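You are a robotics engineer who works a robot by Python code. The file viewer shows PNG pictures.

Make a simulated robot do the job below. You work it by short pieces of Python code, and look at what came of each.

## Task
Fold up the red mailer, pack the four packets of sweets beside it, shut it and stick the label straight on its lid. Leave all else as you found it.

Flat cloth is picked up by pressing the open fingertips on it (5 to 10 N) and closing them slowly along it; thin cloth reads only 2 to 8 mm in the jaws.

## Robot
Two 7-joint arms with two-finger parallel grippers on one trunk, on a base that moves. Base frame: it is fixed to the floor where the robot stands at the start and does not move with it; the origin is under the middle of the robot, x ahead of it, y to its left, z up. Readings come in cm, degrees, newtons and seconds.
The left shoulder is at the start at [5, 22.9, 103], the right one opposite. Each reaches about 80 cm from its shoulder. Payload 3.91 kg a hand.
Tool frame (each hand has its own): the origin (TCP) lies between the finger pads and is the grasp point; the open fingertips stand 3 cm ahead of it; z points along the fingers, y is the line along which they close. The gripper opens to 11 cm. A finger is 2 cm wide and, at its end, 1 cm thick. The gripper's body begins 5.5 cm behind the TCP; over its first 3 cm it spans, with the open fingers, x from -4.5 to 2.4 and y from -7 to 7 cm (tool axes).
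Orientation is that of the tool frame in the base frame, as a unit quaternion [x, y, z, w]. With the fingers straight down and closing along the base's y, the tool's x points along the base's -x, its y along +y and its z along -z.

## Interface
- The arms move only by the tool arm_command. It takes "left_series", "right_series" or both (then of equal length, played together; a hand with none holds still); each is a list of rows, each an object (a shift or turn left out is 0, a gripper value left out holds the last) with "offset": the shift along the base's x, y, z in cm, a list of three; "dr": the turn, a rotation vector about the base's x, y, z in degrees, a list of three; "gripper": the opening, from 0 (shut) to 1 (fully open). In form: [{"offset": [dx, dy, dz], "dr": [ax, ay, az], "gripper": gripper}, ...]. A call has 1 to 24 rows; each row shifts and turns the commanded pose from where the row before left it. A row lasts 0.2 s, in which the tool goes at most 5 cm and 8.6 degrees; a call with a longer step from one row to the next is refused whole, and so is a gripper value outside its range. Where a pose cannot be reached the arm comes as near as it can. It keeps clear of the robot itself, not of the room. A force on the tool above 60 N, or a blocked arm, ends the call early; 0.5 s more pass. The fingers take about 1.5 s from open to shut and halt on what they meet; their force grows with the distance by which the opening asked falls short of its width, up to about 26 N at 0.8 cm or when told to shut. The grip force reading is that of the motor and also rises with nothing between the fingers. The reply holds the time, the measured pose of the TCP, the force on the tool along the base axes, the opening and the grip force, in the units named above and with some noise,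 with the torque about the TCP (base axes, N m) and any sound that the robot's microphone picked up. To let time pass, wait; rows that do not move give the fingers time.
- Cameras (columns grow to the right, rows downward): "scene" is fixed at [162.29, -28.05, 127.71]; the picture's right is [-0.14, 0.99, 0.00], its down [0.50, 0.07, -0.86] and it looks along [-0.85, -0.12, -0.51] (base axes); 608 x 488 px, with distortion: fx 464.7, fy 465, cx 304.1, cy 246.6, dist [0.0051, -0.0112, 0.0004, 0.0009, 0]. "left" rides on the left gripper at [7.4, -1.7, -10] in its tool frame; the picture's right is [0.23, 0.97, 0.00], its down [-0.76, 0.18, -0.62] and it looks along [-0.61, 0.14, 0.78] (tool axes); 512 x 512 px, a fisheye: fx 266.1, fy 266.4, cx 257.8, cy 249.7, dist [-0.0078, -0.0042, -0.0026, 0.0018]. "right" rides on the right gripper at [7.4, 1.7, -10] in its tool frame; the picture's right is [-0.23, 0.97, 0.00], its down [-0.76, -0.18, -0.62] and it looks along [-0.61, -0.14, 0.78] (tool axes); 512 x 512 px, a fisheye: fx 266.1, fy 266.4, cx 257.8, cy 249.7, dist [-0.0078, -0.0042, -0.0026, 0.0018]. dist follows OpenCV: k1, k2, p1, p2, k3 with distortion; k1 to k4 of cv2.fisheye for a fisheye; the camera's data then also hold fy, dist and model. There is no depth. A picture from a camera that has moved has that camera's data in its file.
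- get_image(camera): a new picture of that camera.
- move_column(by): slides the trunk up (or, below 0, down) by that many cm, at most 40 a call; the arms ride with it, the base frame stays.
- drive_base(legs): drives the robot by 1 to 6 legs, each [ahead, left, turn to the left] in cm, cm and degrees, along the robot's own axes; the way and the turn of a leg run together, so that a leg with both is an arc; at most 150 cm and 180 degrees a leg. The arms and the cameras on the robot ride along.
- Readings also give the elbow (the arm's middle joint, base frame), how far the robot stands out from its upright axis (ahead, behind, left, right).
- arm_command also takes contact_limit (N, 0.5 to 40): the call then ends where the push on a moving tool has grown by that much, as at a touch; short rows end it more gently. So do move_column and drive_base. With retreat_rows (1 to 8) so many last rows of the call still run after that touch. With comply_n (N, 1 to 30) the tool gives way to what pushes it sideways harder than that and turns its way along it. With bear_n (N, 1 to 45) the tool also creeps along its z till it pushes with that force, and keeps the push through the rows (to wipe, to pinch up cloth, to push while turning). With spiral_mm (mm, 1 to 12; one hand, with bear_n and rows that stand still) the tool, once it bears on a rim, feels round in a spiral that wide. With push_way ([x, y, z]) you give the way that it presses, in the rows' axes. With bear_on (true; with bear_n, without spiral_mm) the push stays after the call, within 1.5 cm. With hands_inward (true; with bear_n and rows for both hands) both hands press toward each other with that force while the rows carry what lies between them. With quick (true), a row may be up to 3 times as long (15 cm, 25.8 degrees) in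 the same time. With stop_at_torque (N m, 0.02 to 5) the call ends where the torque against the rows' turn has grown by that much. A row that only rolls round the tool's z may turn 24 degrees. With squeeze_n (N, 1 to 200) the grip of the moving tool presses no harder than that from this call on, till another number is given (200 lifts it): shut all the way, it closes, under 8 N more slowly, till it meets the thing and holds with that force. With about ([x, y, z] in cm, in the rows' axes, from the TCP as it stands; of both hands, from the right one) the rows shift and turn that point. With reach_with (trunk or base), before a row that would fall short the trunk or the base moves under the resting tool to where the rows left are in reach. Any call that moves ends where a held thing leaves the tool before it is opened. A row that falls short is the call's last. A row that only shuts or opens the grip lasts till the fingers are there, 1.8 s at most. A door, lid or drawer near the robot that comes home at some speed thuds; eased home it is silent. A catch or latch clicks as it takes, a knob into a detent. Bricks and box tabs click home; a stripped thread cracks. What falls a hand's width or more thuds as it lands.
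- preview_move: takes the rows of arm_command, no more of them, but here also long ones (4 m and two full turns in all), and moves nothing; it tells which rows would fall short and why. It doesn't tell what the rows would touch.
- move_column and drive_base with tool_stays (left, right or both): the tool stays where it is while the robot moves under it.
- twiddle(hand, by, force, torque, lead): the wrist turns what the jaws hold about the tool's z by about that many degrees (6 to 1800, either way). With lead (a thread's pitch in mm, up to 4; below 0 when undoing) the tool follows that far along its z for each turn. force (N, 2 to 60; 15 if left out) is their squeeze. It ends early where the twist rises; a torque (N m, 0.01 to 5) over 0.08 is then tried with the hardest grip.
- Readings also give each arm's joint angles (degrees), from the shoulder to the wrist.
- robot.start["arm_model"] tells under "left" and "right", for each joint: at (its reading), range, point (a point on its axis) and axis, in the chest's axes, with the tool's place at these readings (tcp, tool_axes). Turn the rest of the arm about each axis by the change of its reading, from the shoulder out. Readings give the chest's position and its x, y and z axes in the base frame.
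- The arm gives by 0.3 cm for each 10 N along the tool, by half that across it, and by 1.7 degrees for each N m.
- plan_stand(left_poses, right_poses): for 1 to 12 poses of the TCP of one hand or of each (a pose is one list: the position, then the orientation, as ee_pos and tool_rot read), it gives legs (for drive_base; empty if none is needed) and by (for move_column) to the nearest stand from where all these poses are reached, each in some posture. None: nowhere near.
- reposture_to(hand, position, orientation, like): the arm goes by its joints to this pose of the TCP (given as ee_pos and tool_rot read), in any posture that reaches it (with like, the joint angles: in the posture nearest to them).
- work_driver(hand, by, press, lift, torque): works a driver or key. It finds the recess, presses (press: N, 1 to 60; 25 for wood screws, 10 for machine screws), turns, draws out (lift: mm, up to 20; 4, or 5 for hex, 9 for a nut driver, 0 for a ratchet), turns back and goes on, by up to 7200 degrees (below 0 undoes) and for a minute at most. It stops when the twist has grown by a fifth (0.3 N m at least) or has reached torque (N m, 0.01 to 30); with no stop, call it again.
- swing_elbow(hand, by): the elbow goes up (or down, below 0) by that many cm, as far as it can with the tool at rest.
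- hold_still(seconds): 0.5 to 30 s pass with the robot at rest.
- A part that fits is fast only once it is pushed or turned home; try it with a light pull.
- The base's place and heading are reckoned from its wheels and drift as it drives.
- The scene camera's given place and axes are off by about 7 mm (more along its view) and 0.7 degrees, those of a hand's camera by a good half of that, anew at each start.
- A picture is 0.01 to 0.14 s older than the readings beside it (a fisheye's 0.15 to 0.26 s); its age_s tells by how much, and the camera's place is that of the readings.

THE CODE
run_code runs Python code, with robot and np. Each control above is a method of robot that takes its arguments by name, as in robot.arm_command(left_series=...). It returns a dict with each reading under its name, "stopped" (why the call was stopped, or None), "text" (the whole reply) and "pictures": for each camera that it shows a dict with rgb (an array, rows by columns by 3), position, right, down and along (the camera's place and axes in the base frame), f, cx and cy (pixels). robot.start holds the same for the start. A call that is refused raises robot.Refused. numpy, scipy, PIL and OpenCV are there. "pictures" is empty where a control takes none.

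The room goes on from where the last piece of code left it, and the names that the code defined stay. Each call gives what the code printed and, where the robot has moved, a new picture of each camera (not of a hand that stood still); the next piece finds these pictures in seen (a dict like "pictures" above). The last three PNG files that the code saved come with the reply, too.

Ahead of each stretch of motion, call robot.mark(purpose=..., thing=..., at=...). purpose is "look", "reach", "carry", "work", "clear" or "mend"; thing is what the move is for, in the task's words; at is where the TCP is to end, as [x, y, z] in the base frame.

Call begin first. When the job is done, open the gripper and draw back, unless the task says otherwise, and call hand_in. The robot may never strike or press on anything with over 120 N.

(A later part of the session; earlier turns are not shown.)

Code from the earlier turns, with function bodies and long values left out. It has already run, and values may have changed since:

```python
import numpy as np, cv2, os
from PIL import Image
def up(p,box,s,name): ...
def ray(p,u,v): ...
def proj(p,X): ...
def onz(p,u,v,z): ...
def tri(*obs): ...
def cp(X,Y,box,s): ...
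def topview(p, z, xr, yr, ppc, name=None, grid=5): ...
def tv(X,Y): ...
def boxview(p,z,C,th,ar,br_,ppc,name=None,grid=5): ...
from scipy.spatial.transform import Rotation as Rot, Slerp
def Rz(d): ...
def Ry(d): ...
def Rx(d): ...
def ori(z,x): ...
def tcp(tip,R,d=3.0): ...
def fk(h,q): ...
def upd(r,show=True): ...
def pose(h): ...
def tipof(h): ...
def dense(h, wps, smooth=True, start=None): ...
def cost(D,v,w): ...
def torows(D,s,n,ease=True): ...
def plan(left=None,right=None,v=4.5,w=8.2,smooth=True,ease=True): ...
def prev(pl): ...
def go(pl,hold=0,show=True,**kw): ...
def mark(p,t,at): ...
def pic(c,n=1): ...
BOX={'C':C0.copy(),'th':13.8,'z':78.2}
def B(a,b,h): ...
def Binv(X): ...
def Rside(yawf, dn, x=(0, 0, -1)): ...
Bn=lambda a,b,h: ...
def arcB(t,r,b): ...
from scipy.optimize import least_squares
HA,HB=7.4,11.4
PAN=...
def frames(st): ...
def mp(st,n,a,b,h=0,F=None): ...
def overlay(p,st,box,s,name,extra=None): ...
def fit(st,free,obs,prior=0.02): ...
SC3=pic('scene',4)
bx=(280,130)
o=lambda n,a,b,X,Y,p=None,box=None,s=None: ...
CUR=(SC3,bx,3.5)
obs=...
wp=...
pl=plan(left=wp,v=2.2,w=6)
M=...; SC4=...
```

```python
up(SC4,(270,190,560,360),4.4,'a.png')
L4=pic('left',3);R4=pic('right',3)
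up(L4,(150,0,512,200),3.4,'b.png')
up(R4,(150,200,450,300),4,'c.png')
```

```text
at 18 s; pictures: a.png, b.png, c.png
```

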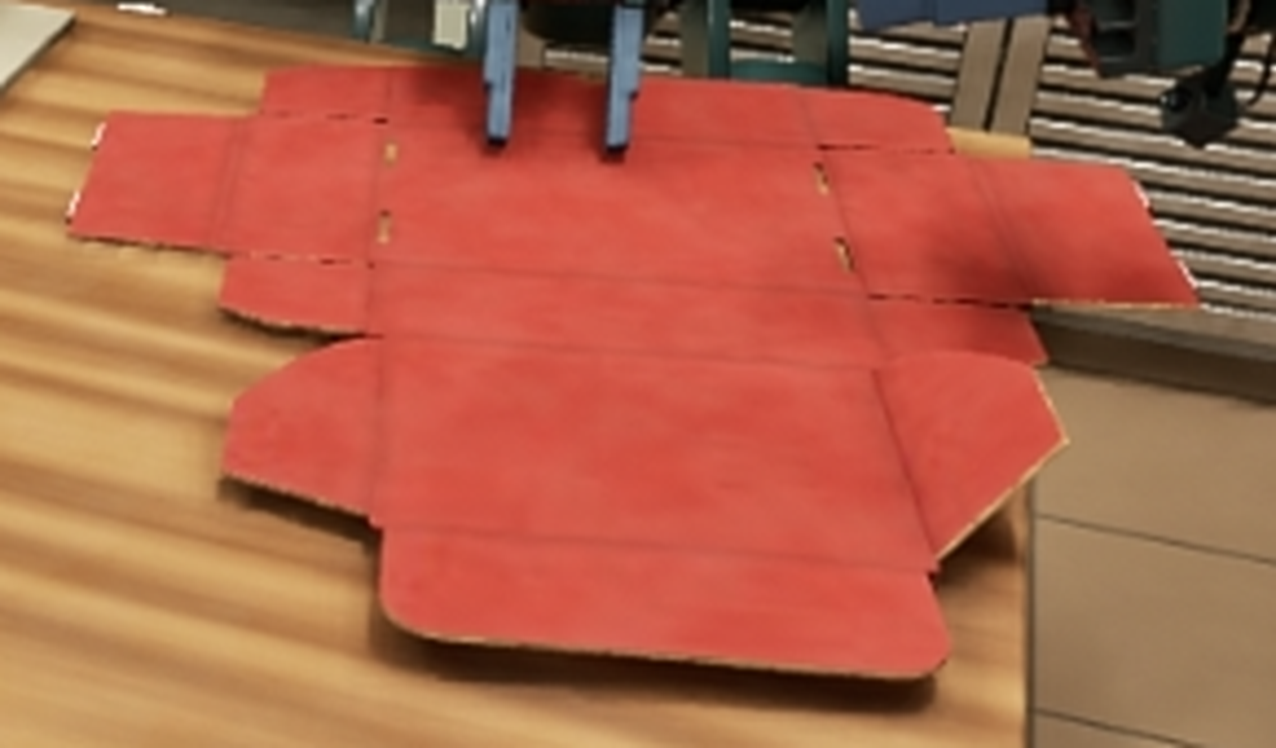

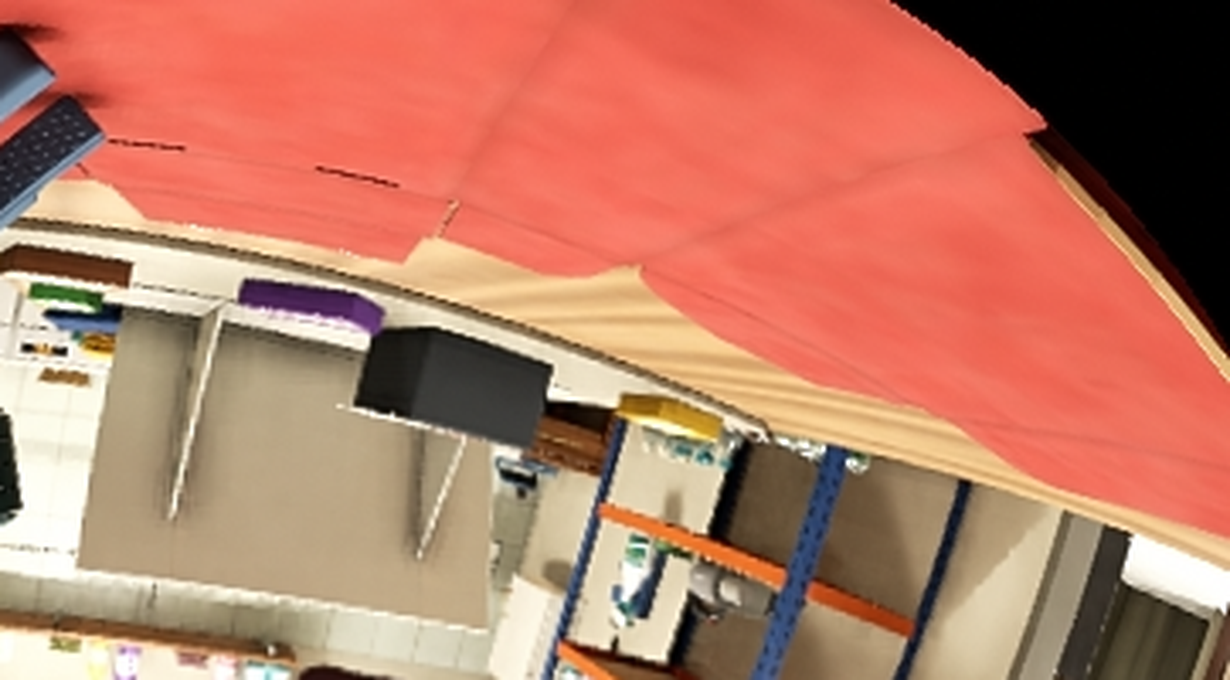

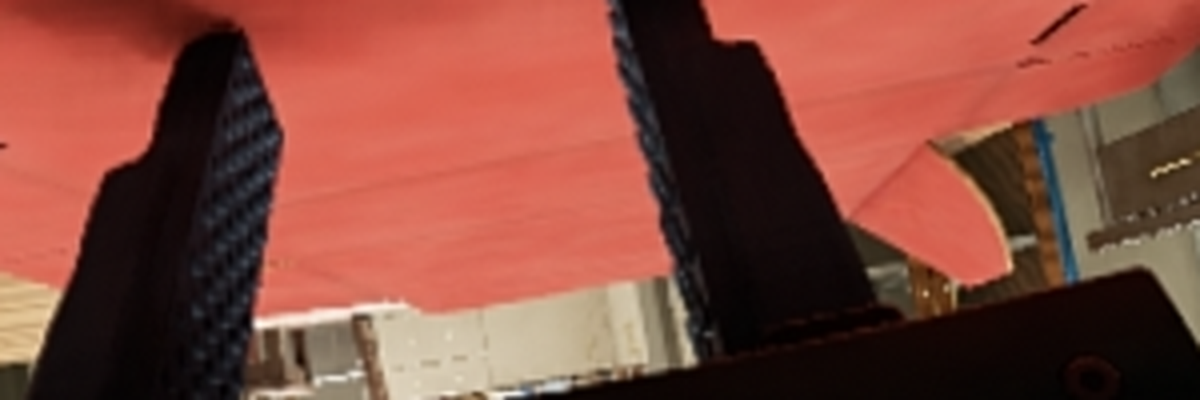

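```python
CUR=(SC4,(270,190),4.4)
obs=[o('base',-3.9,-10.95,390,151),o('base',3.9,-10.95,384,227),o('base',-3.9,10.95,822,178),o('base',3.9,10.95,844,254),
 o('inR',6.85,-26.15,69,235),o('inR',-6.85,-26.15,107,113),o('inL',6.85,26.15,1198,304),o('inL',-6.85,26.15,1126,167),o('beR',12.7,-18.25,219,305),o('beL',12.7,18.25,1047,359),o('wingR',26,-16.55,221,470),
 o('lid',28.85,10.5,938,568),o('lid',28.85,-10.5,369,522),o('wingL',26,16.55,1066,438),o('lid',14.45,10.5,877,370),o('lid',14.45,-10.5,381,338),o('flap',35.2,8.0,895,677),o('flap',35.2,-8.0,432,636),
 o('wingL',26,16.55,975,285,R4,(150,200),4),o('wingL',14.6,10.5,932,143,R4,(150,200),4),o('lid',14.45,-10.5,638,266,L4,(150,0),3.4),o('lid',14.45,10.5,1035,130,L4,(150,0),3.4),o('base',7.45,-11.4,455,202,L4,(150,0),3.4)]
M=dict(x=70.3,y=-18.4,z=78.25,th=0,back=5,wingL=30)
M=fit(M,['x','y','z','th','back','lid','wingL'],obs,0.05)
overlay(SC4,M,(270,190,560,360),4.4,'a.png')
for a,b in((14.45,10.5),(21,10.5),(28.85,10.5),(35.2,9)): print(a,mp(M,'lid',a,b))
print(mp(M,'wingL',21,16.55),mp(M,'wingL',26,16.55),mp(M,'beL',12.7,18.25),mp(M,'inL',6.85,26.15))
```

```text
{'x': 70.83, 'y': -18.45, 'z': 78.25, 'th': 0.45, 'back': 3.19, 'lid': -0.7, 'wingL': 43.23} res [[-0.2, 0.1], [-0.2, -0.5], [0.1, 0.1], [0.5, 0.4], [-0.7, -0.3], [0.6, -1.0], [0.8, 1.8], [-1.2, 0.8], [-1.0, -0.4], [1.2, 1.1], [-0.0, -0.3], [1.0, 0.9], [0.4, 0.3], [1.3, 1.6], [-0.6, 0.2], [0.8, -0.8], [2.1, -0.0], [0.5, -0.4], [-1.8, 1.0], [-3.5, 0.9], [-0.3, -1.1], [-12.2, -0.2], [0.2, 0.6]]
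14.45 [85.19 -7.84 78.64]
21 [91.73 -7.79 78.93]
28.85 [99.57 -7.72 79.27]
35.2 [105.93  -9.17  79.54]
[91.52 -3.38 83.07] [96.51 -3.34 83.28] [83.38 -0.1  78.55] [77.48  7.75 78.25]
at 18 s; pictures: a.png
```

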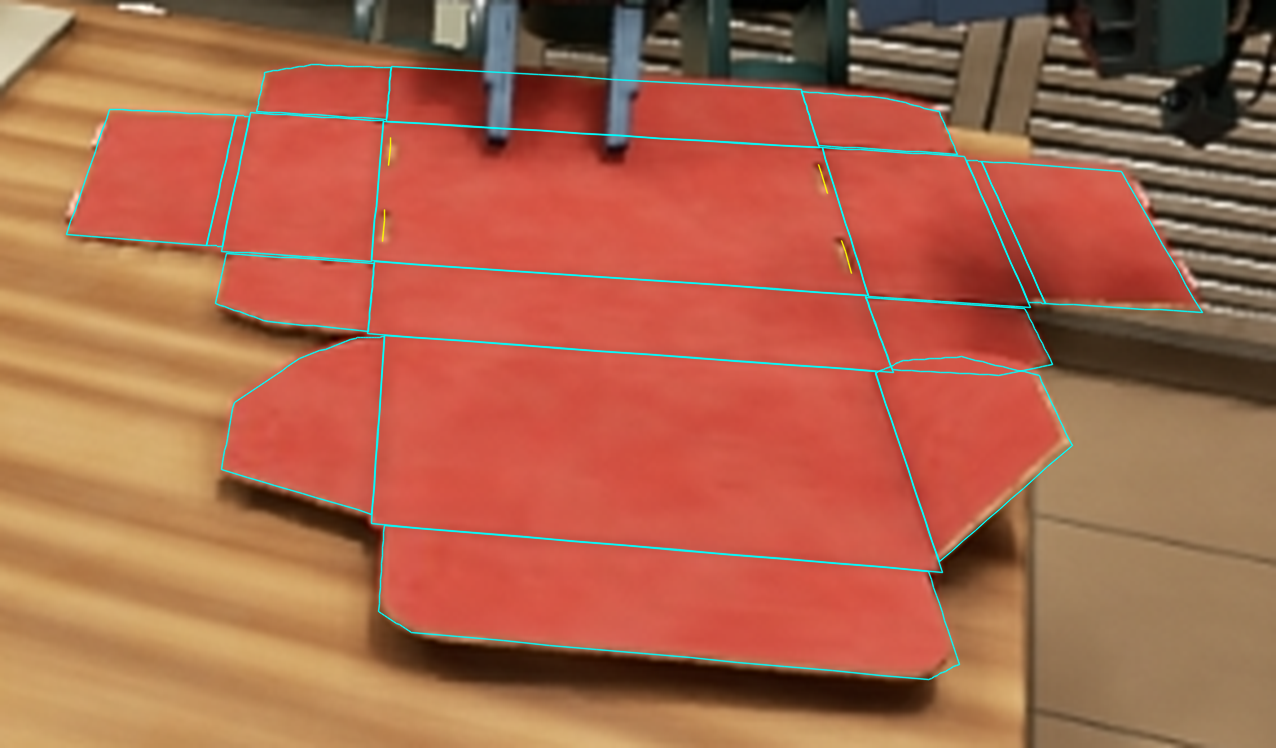

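```python
BOX.update(C=np.array([70.75,-18.35]),th=0.4,z=78.25)
def fork(t,w,psi,r,s,nofs=0.0):
    t,w,psi=np.radians([t,w,psi])
    er=np.array([np.cos(t),0,np.sin(t)]);n=np.array([-np.sin(t),0,np.cos(t)]);Y=np.array([0,1.,0])
    ew=np.cos(w)*Y+np.sin(w)*n;nw=np.cos(w)*n-np.sin(w)*Y
    q=np.array([HA,10.5,-0.15])+r*er+s*ew+nofs*nw
    return B(*q),Rz(BOX['th'])*ori(-np.cos(psi)*ew+np.sin(psi)*er,-er)
wp=[(*fork(3,43,27,14,9.5),4.0),(*fork(3,43,27,15.2,6.5),4.0),(*fork(3,43,27,16.3,3.2),4.0)]
sweep=[fork(3,43,27,16.4,1.6),fork(12,40,25,16.3,1.0),fork(30,32,20,16,0.6),fork(50,22,12,15.8,0.6),fork(70,14,5,15.8,0.6),fork(90,6,-3,15.8,0.8),fork(112,0,-10,15.8,1.0),fork(110,-36,-10,15.8,1.0)]
pl=plan(left=wp,v=3.5);prev(pl);prev(plan(left=wp+sweep))
for q in wp+sweep: print(q[0],q[1].apply([0,0,1]),'cam',tcp(q[0],q[1])+q[1].apply([7.4,-1.7,-10]))
```

```text
rows 14 | every row is in reach
rows 32 | every row is in reach
[91.67 -0.76 85.3 ] [ 0.49 -0.65 -0.58] cam [78.8   4.01 91.49]
[92.99 -2.94 83.32] [ 0.49 -0.65 -0.58] cam [80.12  1.82 89.51]
[94.22 -5.35 81.13] [ 0.49 -0.65 -0.58] cam [81.35 -0.58 87.32]
[94.39 -6.51 80.05] [ 0.49 -0.65 -0.58] cam [81.52 -1.75 86.24]
[93.88 -6.92 82.12] [ 0.54 -0.69 -0.48] cam [80.48 -1.48 86.3 ]
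[91.77 -7.19 86.38] [ 0.55 -0.79 -0.26] cam [78.56  0.03 86.37]
[88.06 -7.17 90.35] [ 0.42 -0.9  -0.08] cam [77.18  2.48 86.44]
[83.34 -7.18 93.  ] [ 0.26 -0.96 -0.  ] cam [76.    4.3  86.59]
[77.99 -7.   93.9 ] [ 0.11 -0.99 -0.05] cam [74.81  6.09 87.19]
[72.15 -6.84 92.75] [ 0.07 -0.98 -0.16] cam [72.36  7.25 87.45]
[73.22 -7.02 93.15] [-0.48 -0.8  -0.36] cam [81.34  5.43 90.78]
at 18 s; pictures: scene
```

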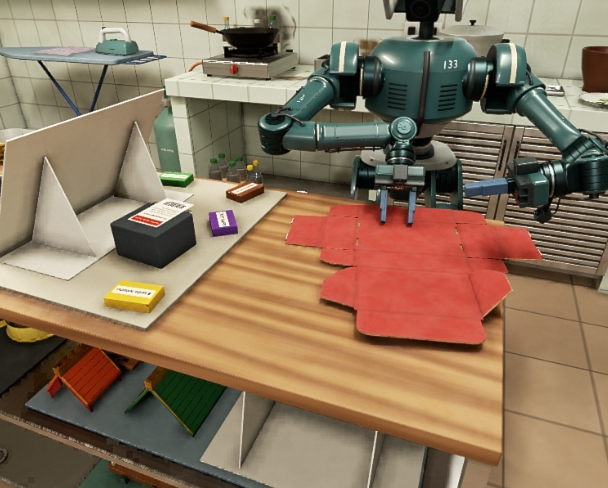

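```python
mark('mend','red mailer',tcp(*wp[-1][:2]))
go(pl)
L5=pic('left',2)
overlay(L5,M,(60,40,460,340),3,'a.png')
up(pic('scene',3),(400,200,608,350),5,'b.png')
```

```text
t 21.5 stopped: None
  left tip [94.27 -5.28 80.99] z [ 0.49 -0.65 -0.58] x [-0.87 -0.34 -0.35] F [0.3, 0.0, -0.5] T [0.0, -0.01, 0.02] op 3.99 gf 0.0 q [74, 20, -69, 43, 107, -46, 15]
  right tip [ 66.4  -20.23  78.87] z [ 0.66 -0.01 -0.75] x [-0.75  0.01 -0.66] F [0.9, -4.4, 17.1] T [-0.08, -0.26, -0.11] op 4.96 gf 0.0 q [72, 28, -89, 124, -148, 97, -87]
  > right_still pressing with: 18
  > left joints allow a turn about the tool's z of: [180.0, -160.0]
at 22 s; pictures: scene, left, a.png, b.png
```

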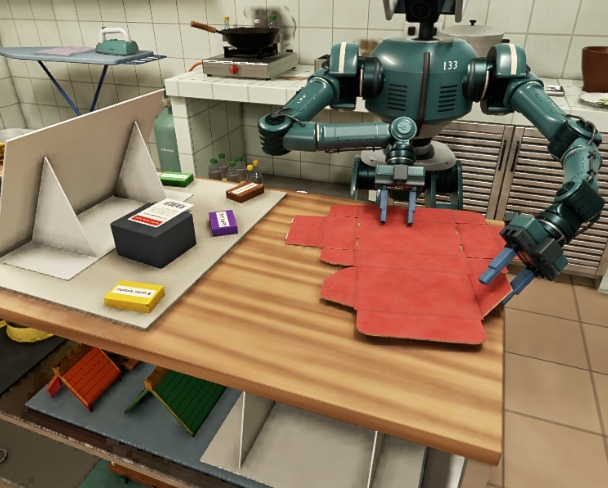

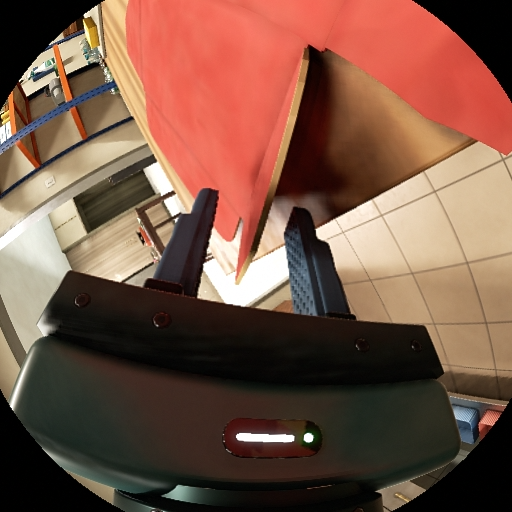

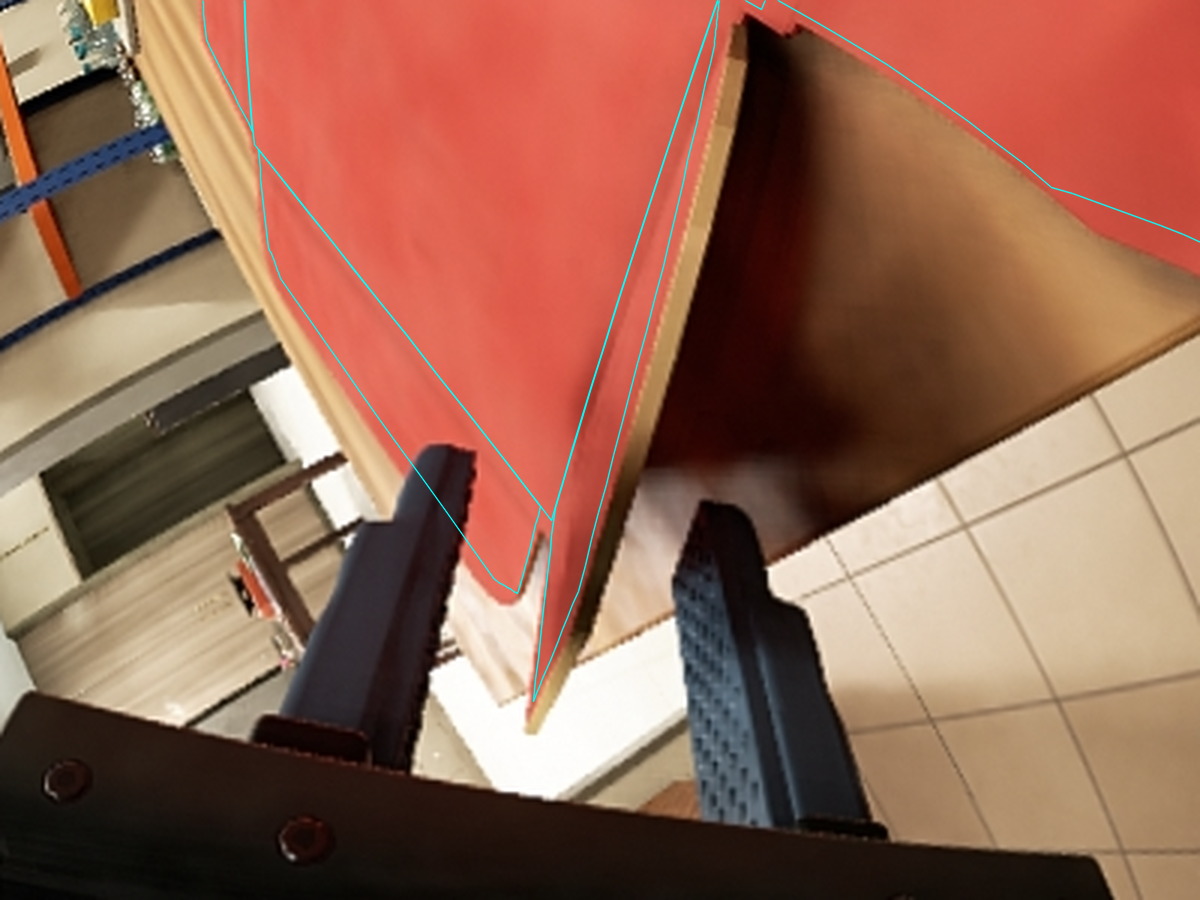

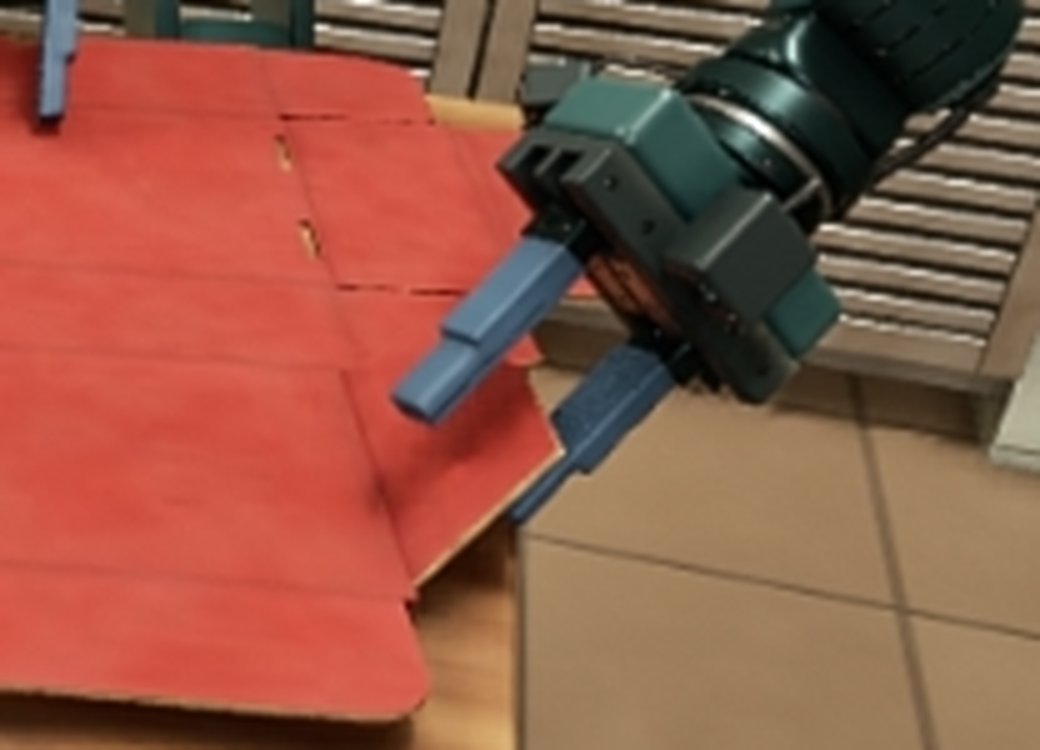

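```python
sweep=[(*fork(4,43,27,16.4,2.5),0.8),fork(7,42,27,16.4,1.7),fork(15,40,25,16.3,1.2),fork(30,32,20,16,0.9),fork(50,22,12,15.8,0.9),fork(70,14,5,15.8,0.9),fork(90,6,-3,15.8,1.0),fork(106,2,-8,15.8,1.1)]
pl=plan(left=sweep,v=2.2,w=6)
mark('work','red mailer',tcp(*sweep[-1][:2]))
go(pl,hold=3)
SC5=pic('scene',3)
M.update(back=103,lid=8,wingL=3)
overlay(SC5,M,(280,80,608,300),3.6,'a.png')
```

```text
t 26.1 stopped: stopped in row 21 (left hand): the held thing left the tool; the commanded pose is now the measured one
  left tip [75.63 -6.68 93.65] z [ 0.11 -0.99 -0.09] x [ 0.16  0.11 -0.98] F [2.2, 1.0, -0.9] T [0.03, -0.05, 0.08] op 0.76 gf 1.4 q [48, 35, -34, 83, 124, -64, -75]
  right tip [ 66.38 -20.23  78.86] z [ 0.66 -0.01 -0.75] x [-0.75  0.01 -0.66] F [-0.1, -3.6, 18.9] T [-0.06, -0.19, -0.22] op 4.97 gf 0.1 q [72, 28, -89, 124, -148, 97, -86]
  > right_still pressing with: 18
  > left joints allow a turn about the tool's z of: [100.0, -270.0]
  > stopped in row 21 (left hand): the held thing left the tool; the commanded pose is now the measured one
at 26 s; pictures: scene, left, a.png
```

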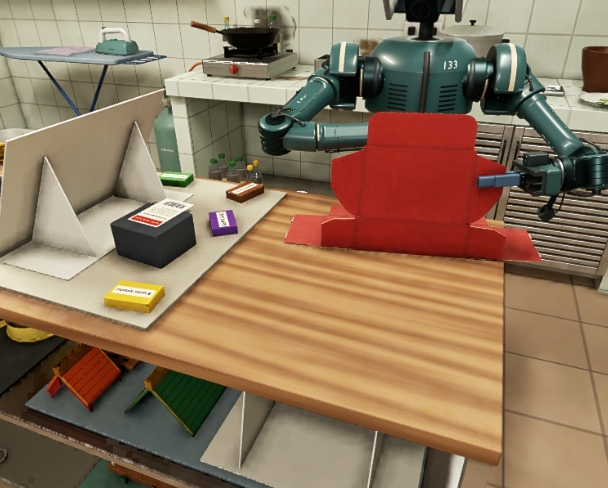

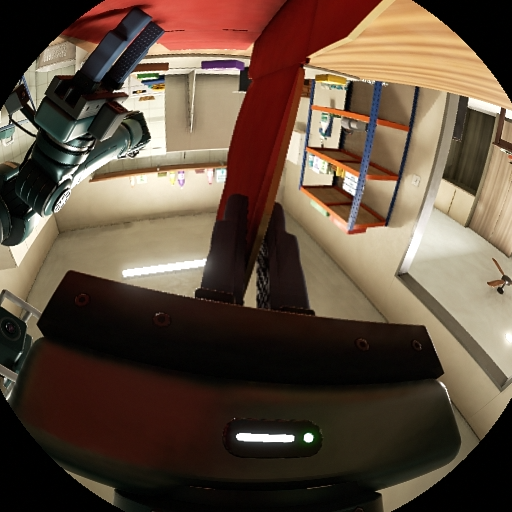

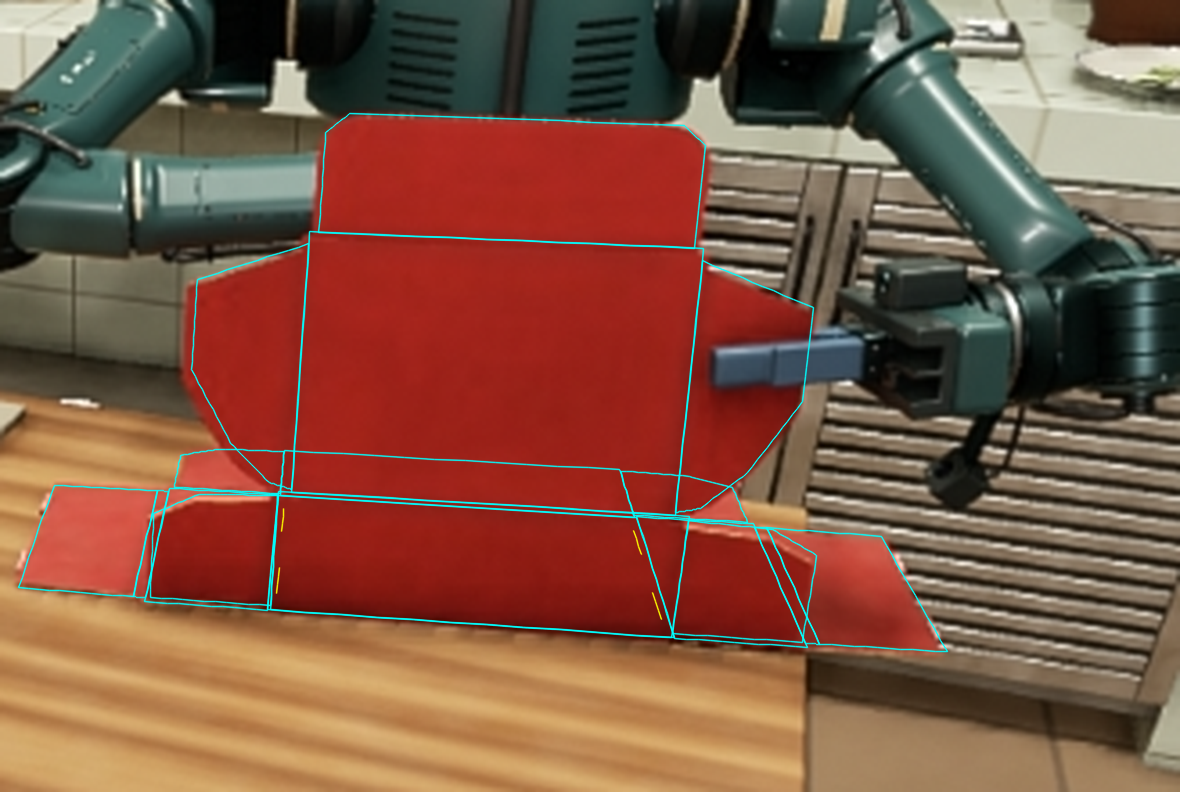

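```python
L6=pic('left',3);R6=pic('right',3)
M.update(back=96,lid=6,wingL=5)
overlay(L6,M,(60,0,400,320),3,'a.png')
overlay(R6,M,(0,100,512,330),2.4,'b.png')
r=upd(robot.hold_still(seconds=0.6))
```

```text
t 26.7 stopped: None
  left tip [75.67 -6.68 93.65] z [ 0.11 -0.99 -0.09] x [ 0.15  0.11 -0.98] F [-0.3, 0.3, 1.3] T [0.02, -0.04, 0.08] op 0.76 gf 1.2 q [48, 35, -34, 83, 124, -64, -75]
  right tip [ 66.38 -20.23  78.86] z [ 0.66 -0.01 -0.75] x [-0.75  0.01 -0.66] F [0.7, -3.1, 18.6] T [-0.11, -0.24, -0.2] op 4.97 gf 0.1 q [72, 28, -89, 124, -148, 97, -86]
  > left_mean force: [1.35, 0.54, 0.21]
  > right_mean force: [-0.14, -3.31, 18.11]
  > right_still pressing with: 18
at 27 s; pictures: scene, a.png, b.png
```

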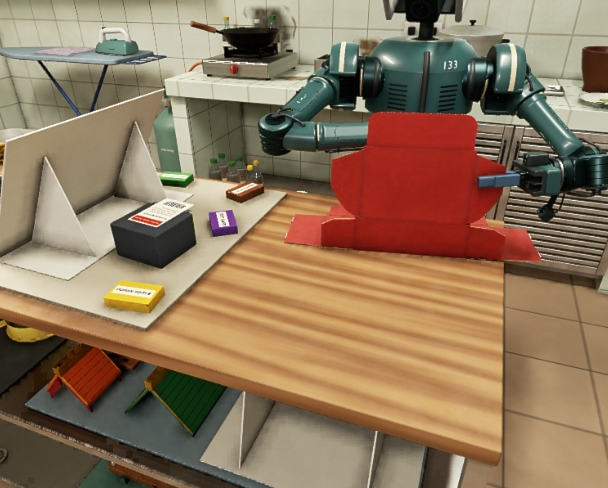

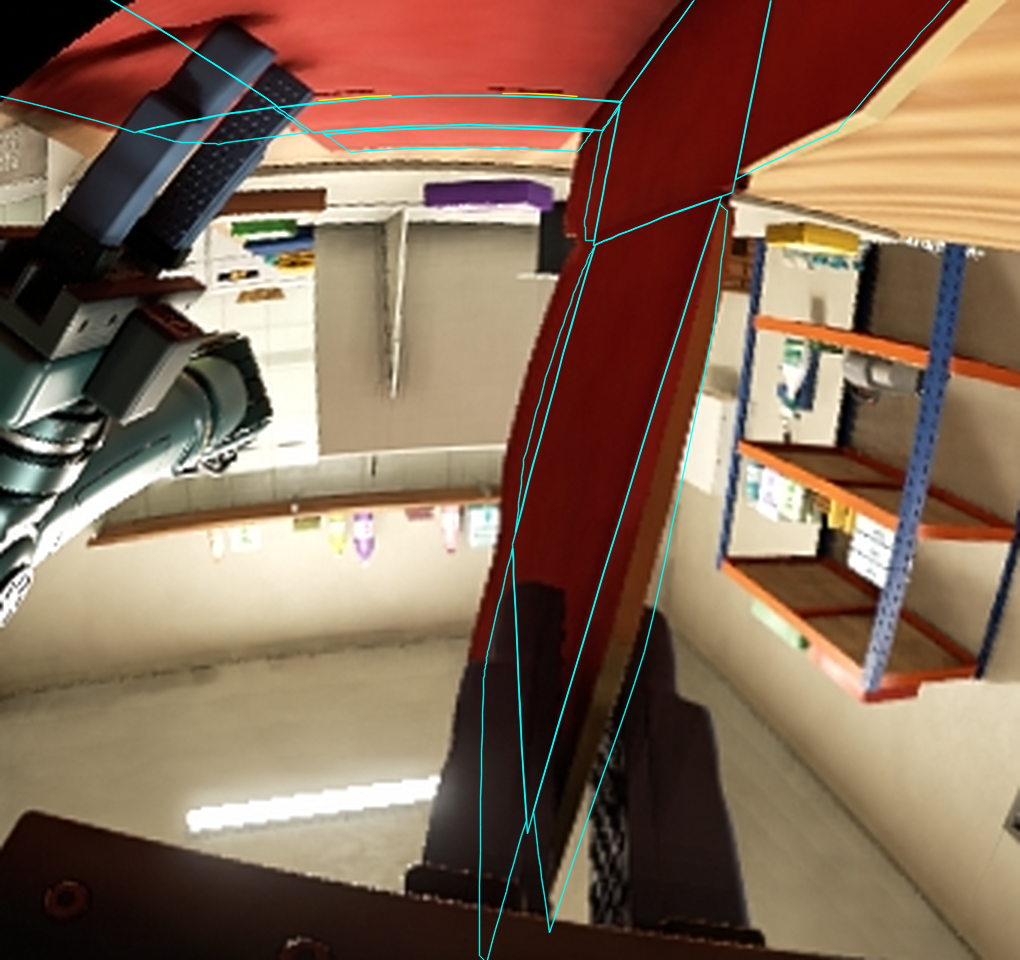

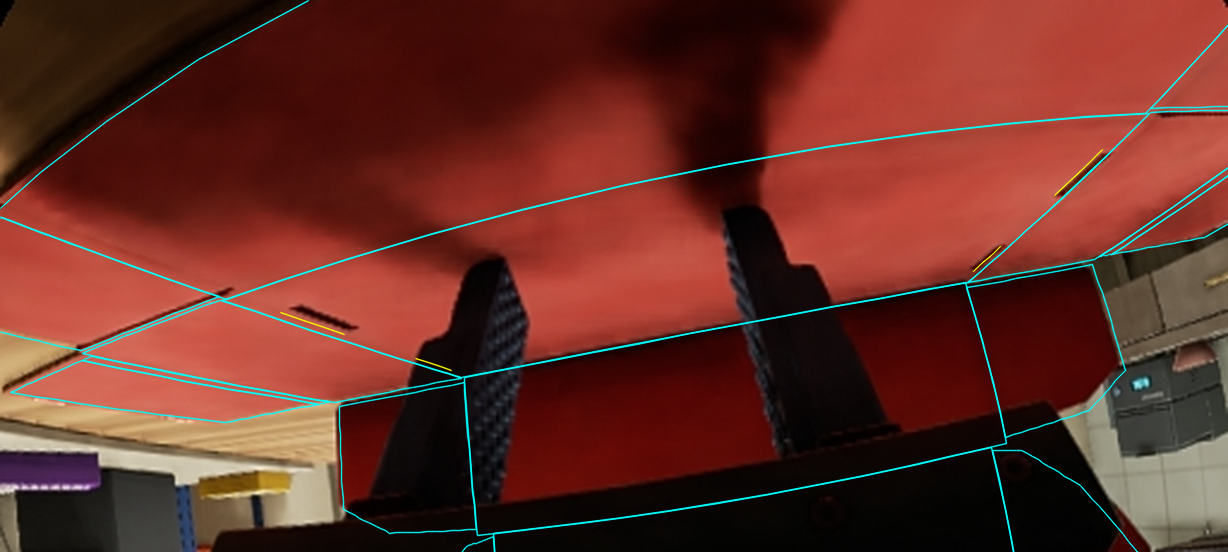

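```python
def gorun(h,wps,**kw):
    # run a path; if the loose fork trips the lost-hold stop, go on with the rest of it
    pk={k:kw.pop(k) for k in('v','w','smooth','ease') if k in kw}
    return go(plan(**{h:wps},**pk),**kw)
wp=[fork(104,-14,-9,15.8,1.0),fork(108,-33,-10,15.8,1.0),(*fork(99,-22,-10,15.8,1.2),1.6),(*fork(91,-14,-10,15.8,1.6),3.2)]
wp[0]=(*wp[0],0.76);wp[1]=(*wp[1],0.76)
pl=plan(left=wp,v=2.0,w=6);prev(pl)
mark('work','red mailer',tcp(*wp[-1][:2]))
go(pl,hold=2)
L6=pic('left',3);SC5=pic('scene',3)
M.update(back=90,lid=0,wingL=-14)
overlay(L6,M,(60,0,460,320),3,'a.png')
overlay(SC5,M,(280,80,608,300),3.6,'b.png')
```

```text
rows 12 | every row is in reach
t 29.7 stopped: None
  left tip [78.18 -6.29 93.72] z [-0.23 -0.96 -0.18] x [ 0.06  0.17 -0.98] F [0.7, -0.3, -0.5] T [-0.01, 0.0, 0.05] op 3.23 gf 0.2 q [68, 22, -41, 46, 127, -95, -81]
  right tip [ 66.38 -20.21  78.87] z [ 0.66 -0.01 -0.75] x [-0.75  0.01 -0.66] F [1.0, -2.9, 18.0] T [-0.07, -0.21, -0.18] op 4.97 gf 0.1 q [72, 28, -89, 124, -148, 97, -86]
  > left_mean force: [0.83, -0.33, -0.28]
  > right_mean force: [0.07, -3.32, 17.95]
  > right_still pressing with: 18
  > left joints allow a turn about the tool's z of: [90.0, -260.0]
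at 30 s; pictures: scene, left, a.png, b.png
```

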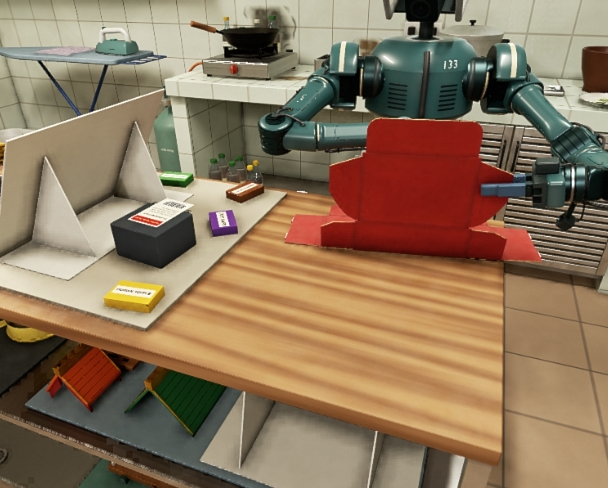

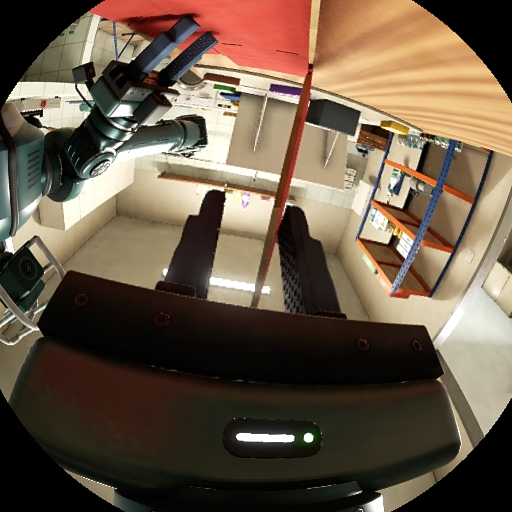

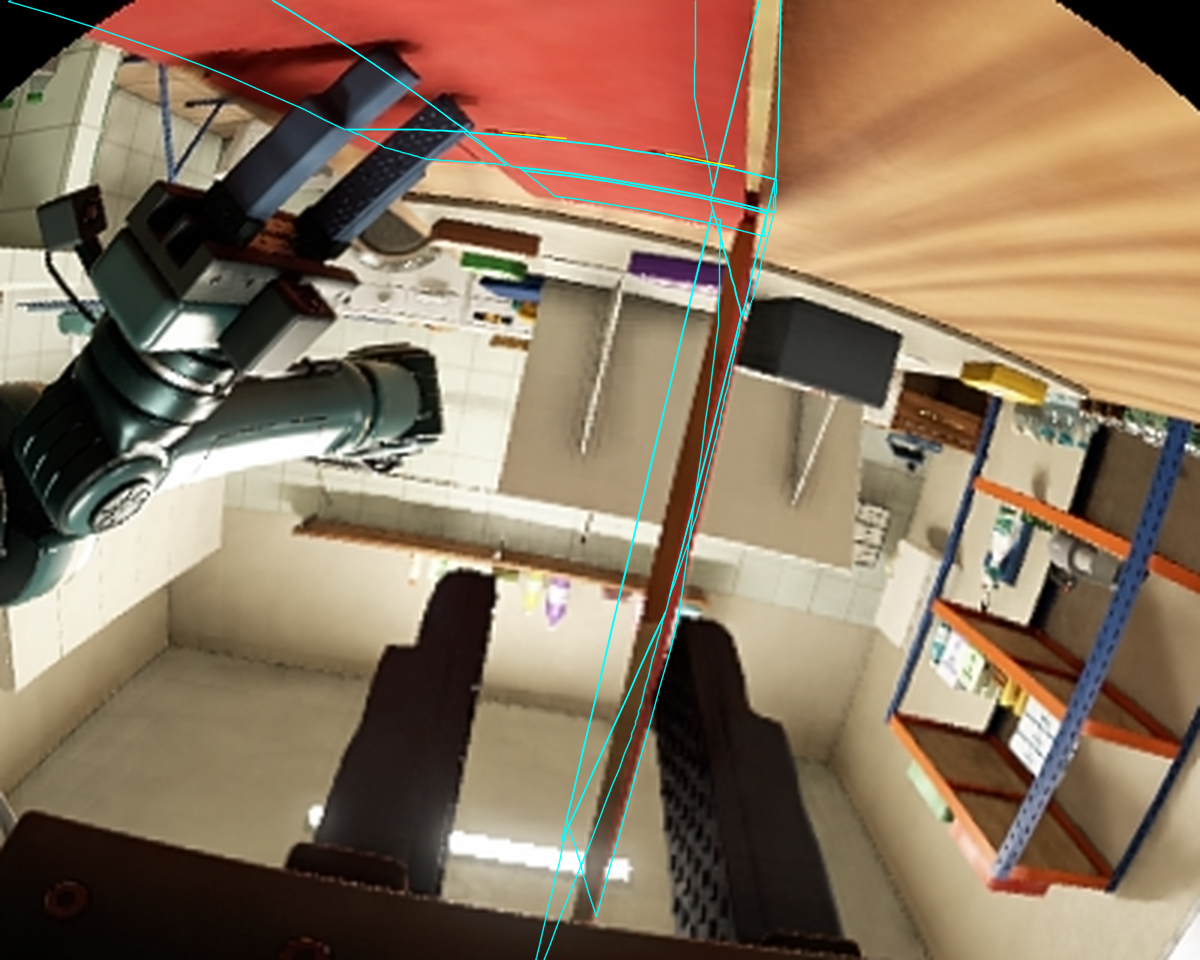

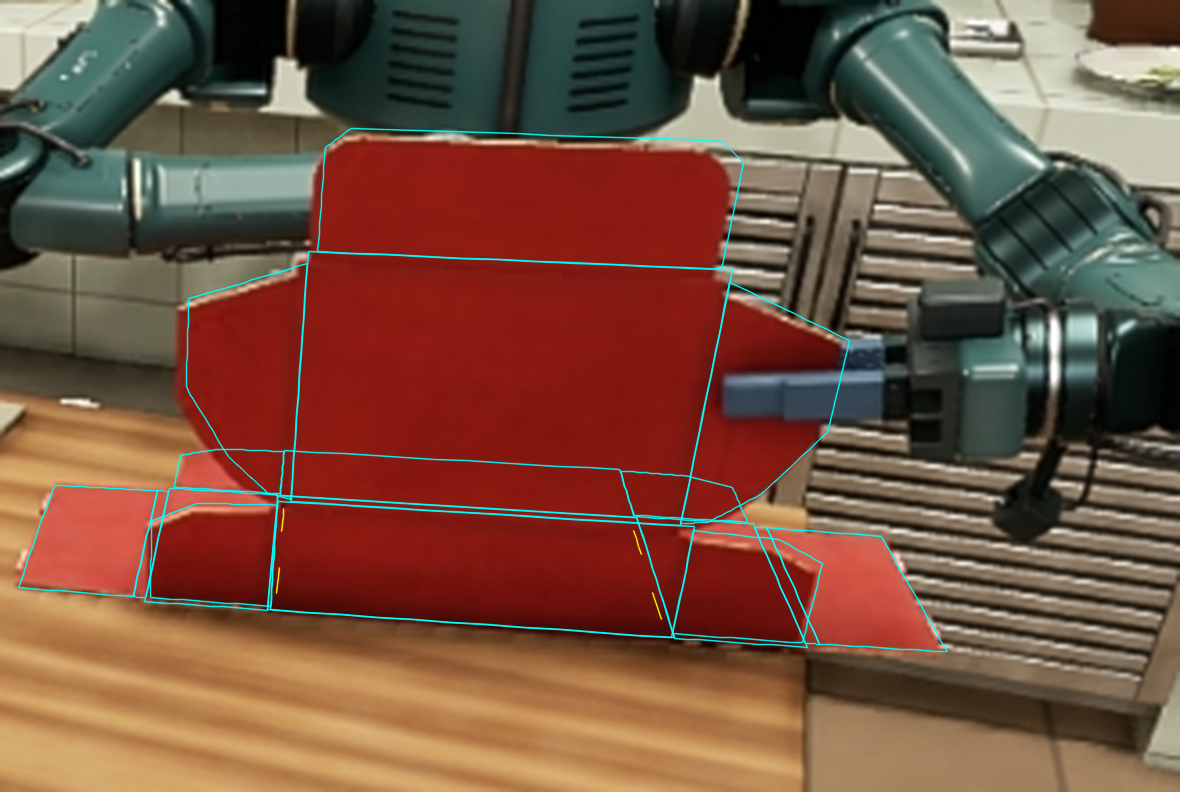

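```python
wp=[fork(100,-13,-10,15.8,1.2,0.7),fork(118,-12,-12,15.8,1.2,1.45),fork(135,-12,-14,15.8,1.2,1.45)]
pl=plan(left=wp,v=2.5,w=7);prev(pl)
mark('work','red mailer',tcp(*wp[-1][:2]))
go(pl,hold=3)
L7=pic('left',2)
M.update(back=130,lid=8,wingL=-8)
overlay(L7,M,(60,0,460,320),2.5,'a.png')
wp=[fork(113,-12,-12,15.8,1.3,1.2),fork(92,-14,-10,15.8,1.6,0)]
go(plan(left=wp,v=2.5,w=7),hold=3)
L7=pic('left',2)
M.update(back=90,lid=0,wingL=-8)
overlay(L7,M,(60,0,460,320),2.5,'b.png')
```

```text
rows 8 | every row is in reach
t 32.0 stopped: None
  left tip [65.9  -6.46 88.84] z [ 0.04 -0.95 -0.32] x [ 0.72  0.24 -0.65] F [0.4, 0.2, 1.0] T [-0.04, -0.02, -0.03] op 3.23 gf 0.1 q [37, 45, -32, 105, 115, -65, -102]
  right tip [ 66.38 -20.2   78.87] z [ 0.66 -0.01 -0.75] x [-0.75  0.01 -0.66] F [0.0, -2.8, 18.1] T [-0.09, -0.22, -0.21] op 4.97 gf 0.0 q [72, 28, -89, 124, -148, 97, -86]
  > left_mean force: [0.1, 0.45, 0.72]
  > right_mean force: [0.22, -3.25, 17.81]
  > right_still pressing with: 18
  > left joints allow a turn about the tool's z of: [70.0, -300.0]
t 34.3 stopped: None
  left tip [77.95 -6.22 93.74] z [-0.23 -0.96 -0.18] x [ 0.08  0.17 -0.98] F [1.2, 0.7, 0.1] T [-0.06, 0.01, 0.02] op 3.23 gf 0.4 q [67, 22, -40, 47, 126, -95, -81]
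  right tip [ 66.38 -20.2   78.88] z [ 0.66 -0.01 -0.75] x [-0.75  0.01 -0.66] F [-0.6, -4.0, 17.6] T [-0.06, -0.22, -0.15] op 4.97 gf 0.1 q [72, 28, -89, 124, -148, 97, -86]
  > left_mean force: [0.5, 0.33, 0.09]
  > right_mean force: [0.06, -3.31, 17.85]
  > right_still pressing with: 18
  > left joints allow a turn about the tool's z of: [90.0, -260.0]
at 34 s; pictures: scene, left, a.png, b.png
```

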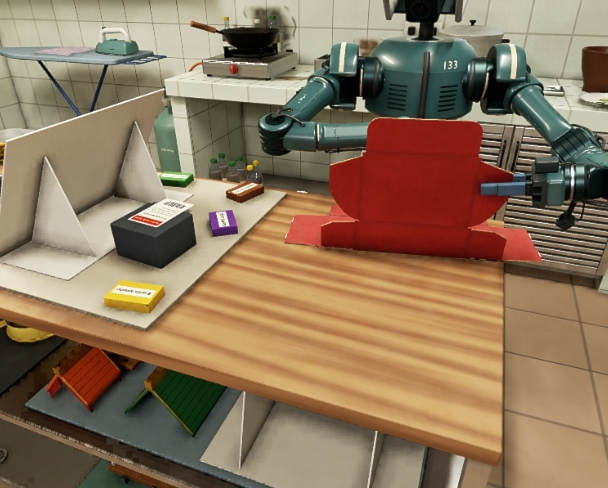

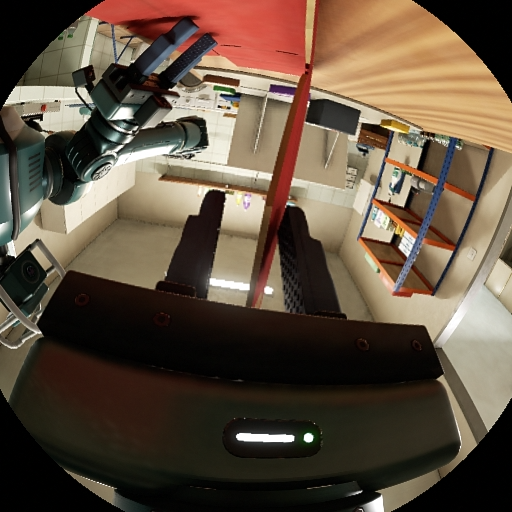

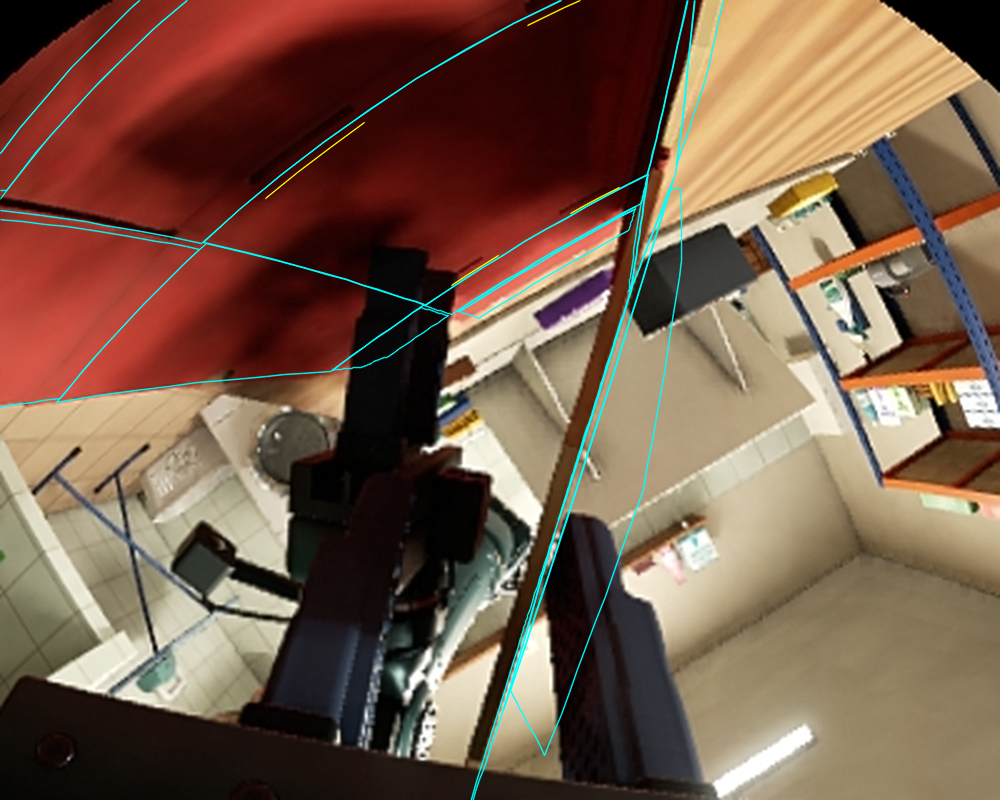

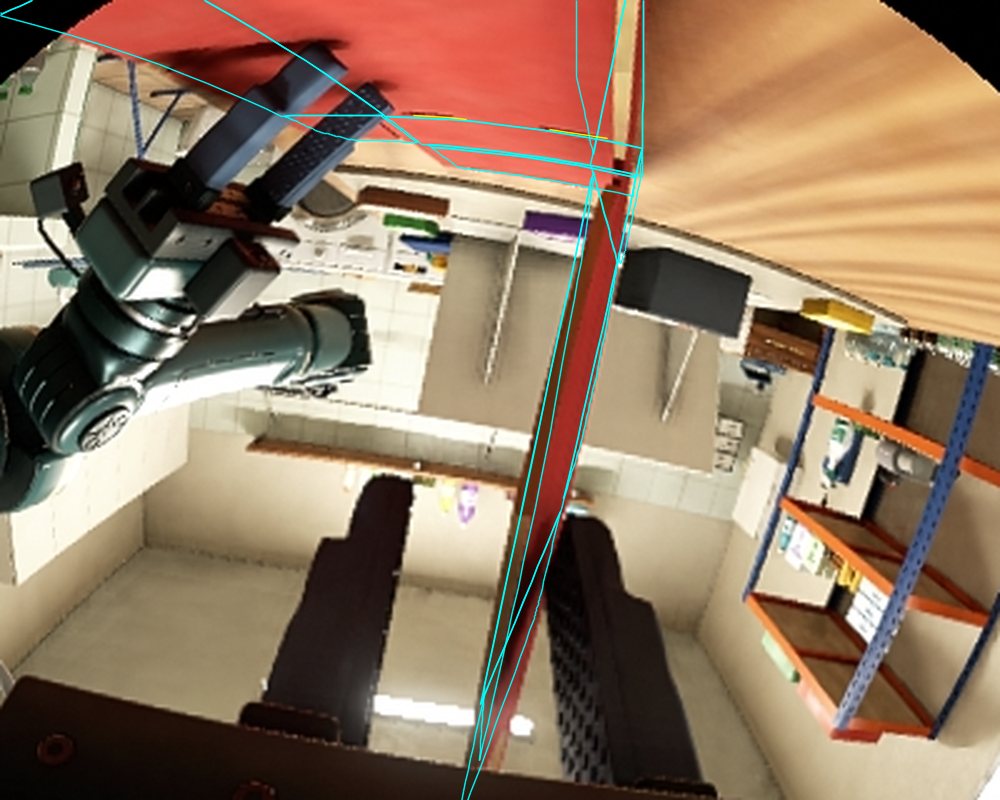

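```python
wp=[fork(80,0,-4,15.6,2.0,0),fork(68,10,4,15.4,3.2,-0.2),fork(62,16,6,15.2,5.5,-0.8),fork(62,22,6,15.2,8.5,-1.5)]
pl=plan(left=wp,v=2.2,w=7);prev(pl)
mark('clear','red mailer',tcp(*wp[-1][:2]))
if 'every row' in robot.preview_move(**pl)['text']:
    go(pl)
    L7=pic('left',2);SC5=pic('scene',3)
    M.update(back=65,lid=0,wingL=0)
    overlay(L7,M,(0,0,512,320),2.5,'a.png')
    overlay(SC5,M,(280,80,608,300),3.6,'b.png')
```

```text
rows 9 | every row is in reach
t 36.5 stopped: None
  left tip [83.66  0.8  92.32] z [ 0.39 -0.92 -0.08] x [-0.44 -0.1  -0.89] F [1.0, -0.2, 1.1] T [-0.01, -0.02, 0.03] op 3.22 gf 0.0 q [51, 40, -37, 73, 128, -54, -44]
  right tip [ 66.38 -20.2   78.87] z [ 0.66 -0.01 -0.75] x [-0.75  0.01 -0.66] F [0.4, -1.9, 18.5] T [-0.09, -0.24, -0.17] op 4.97 gf 0.1 q [72, 28, -89, 124, -148, 97, -86]
  > right_still pressing with: 18
  > left joints allow a turn about the tool's z of: [130.0, -230.0]
at 37 s; pictures: scene, left, a.png, b.png
```

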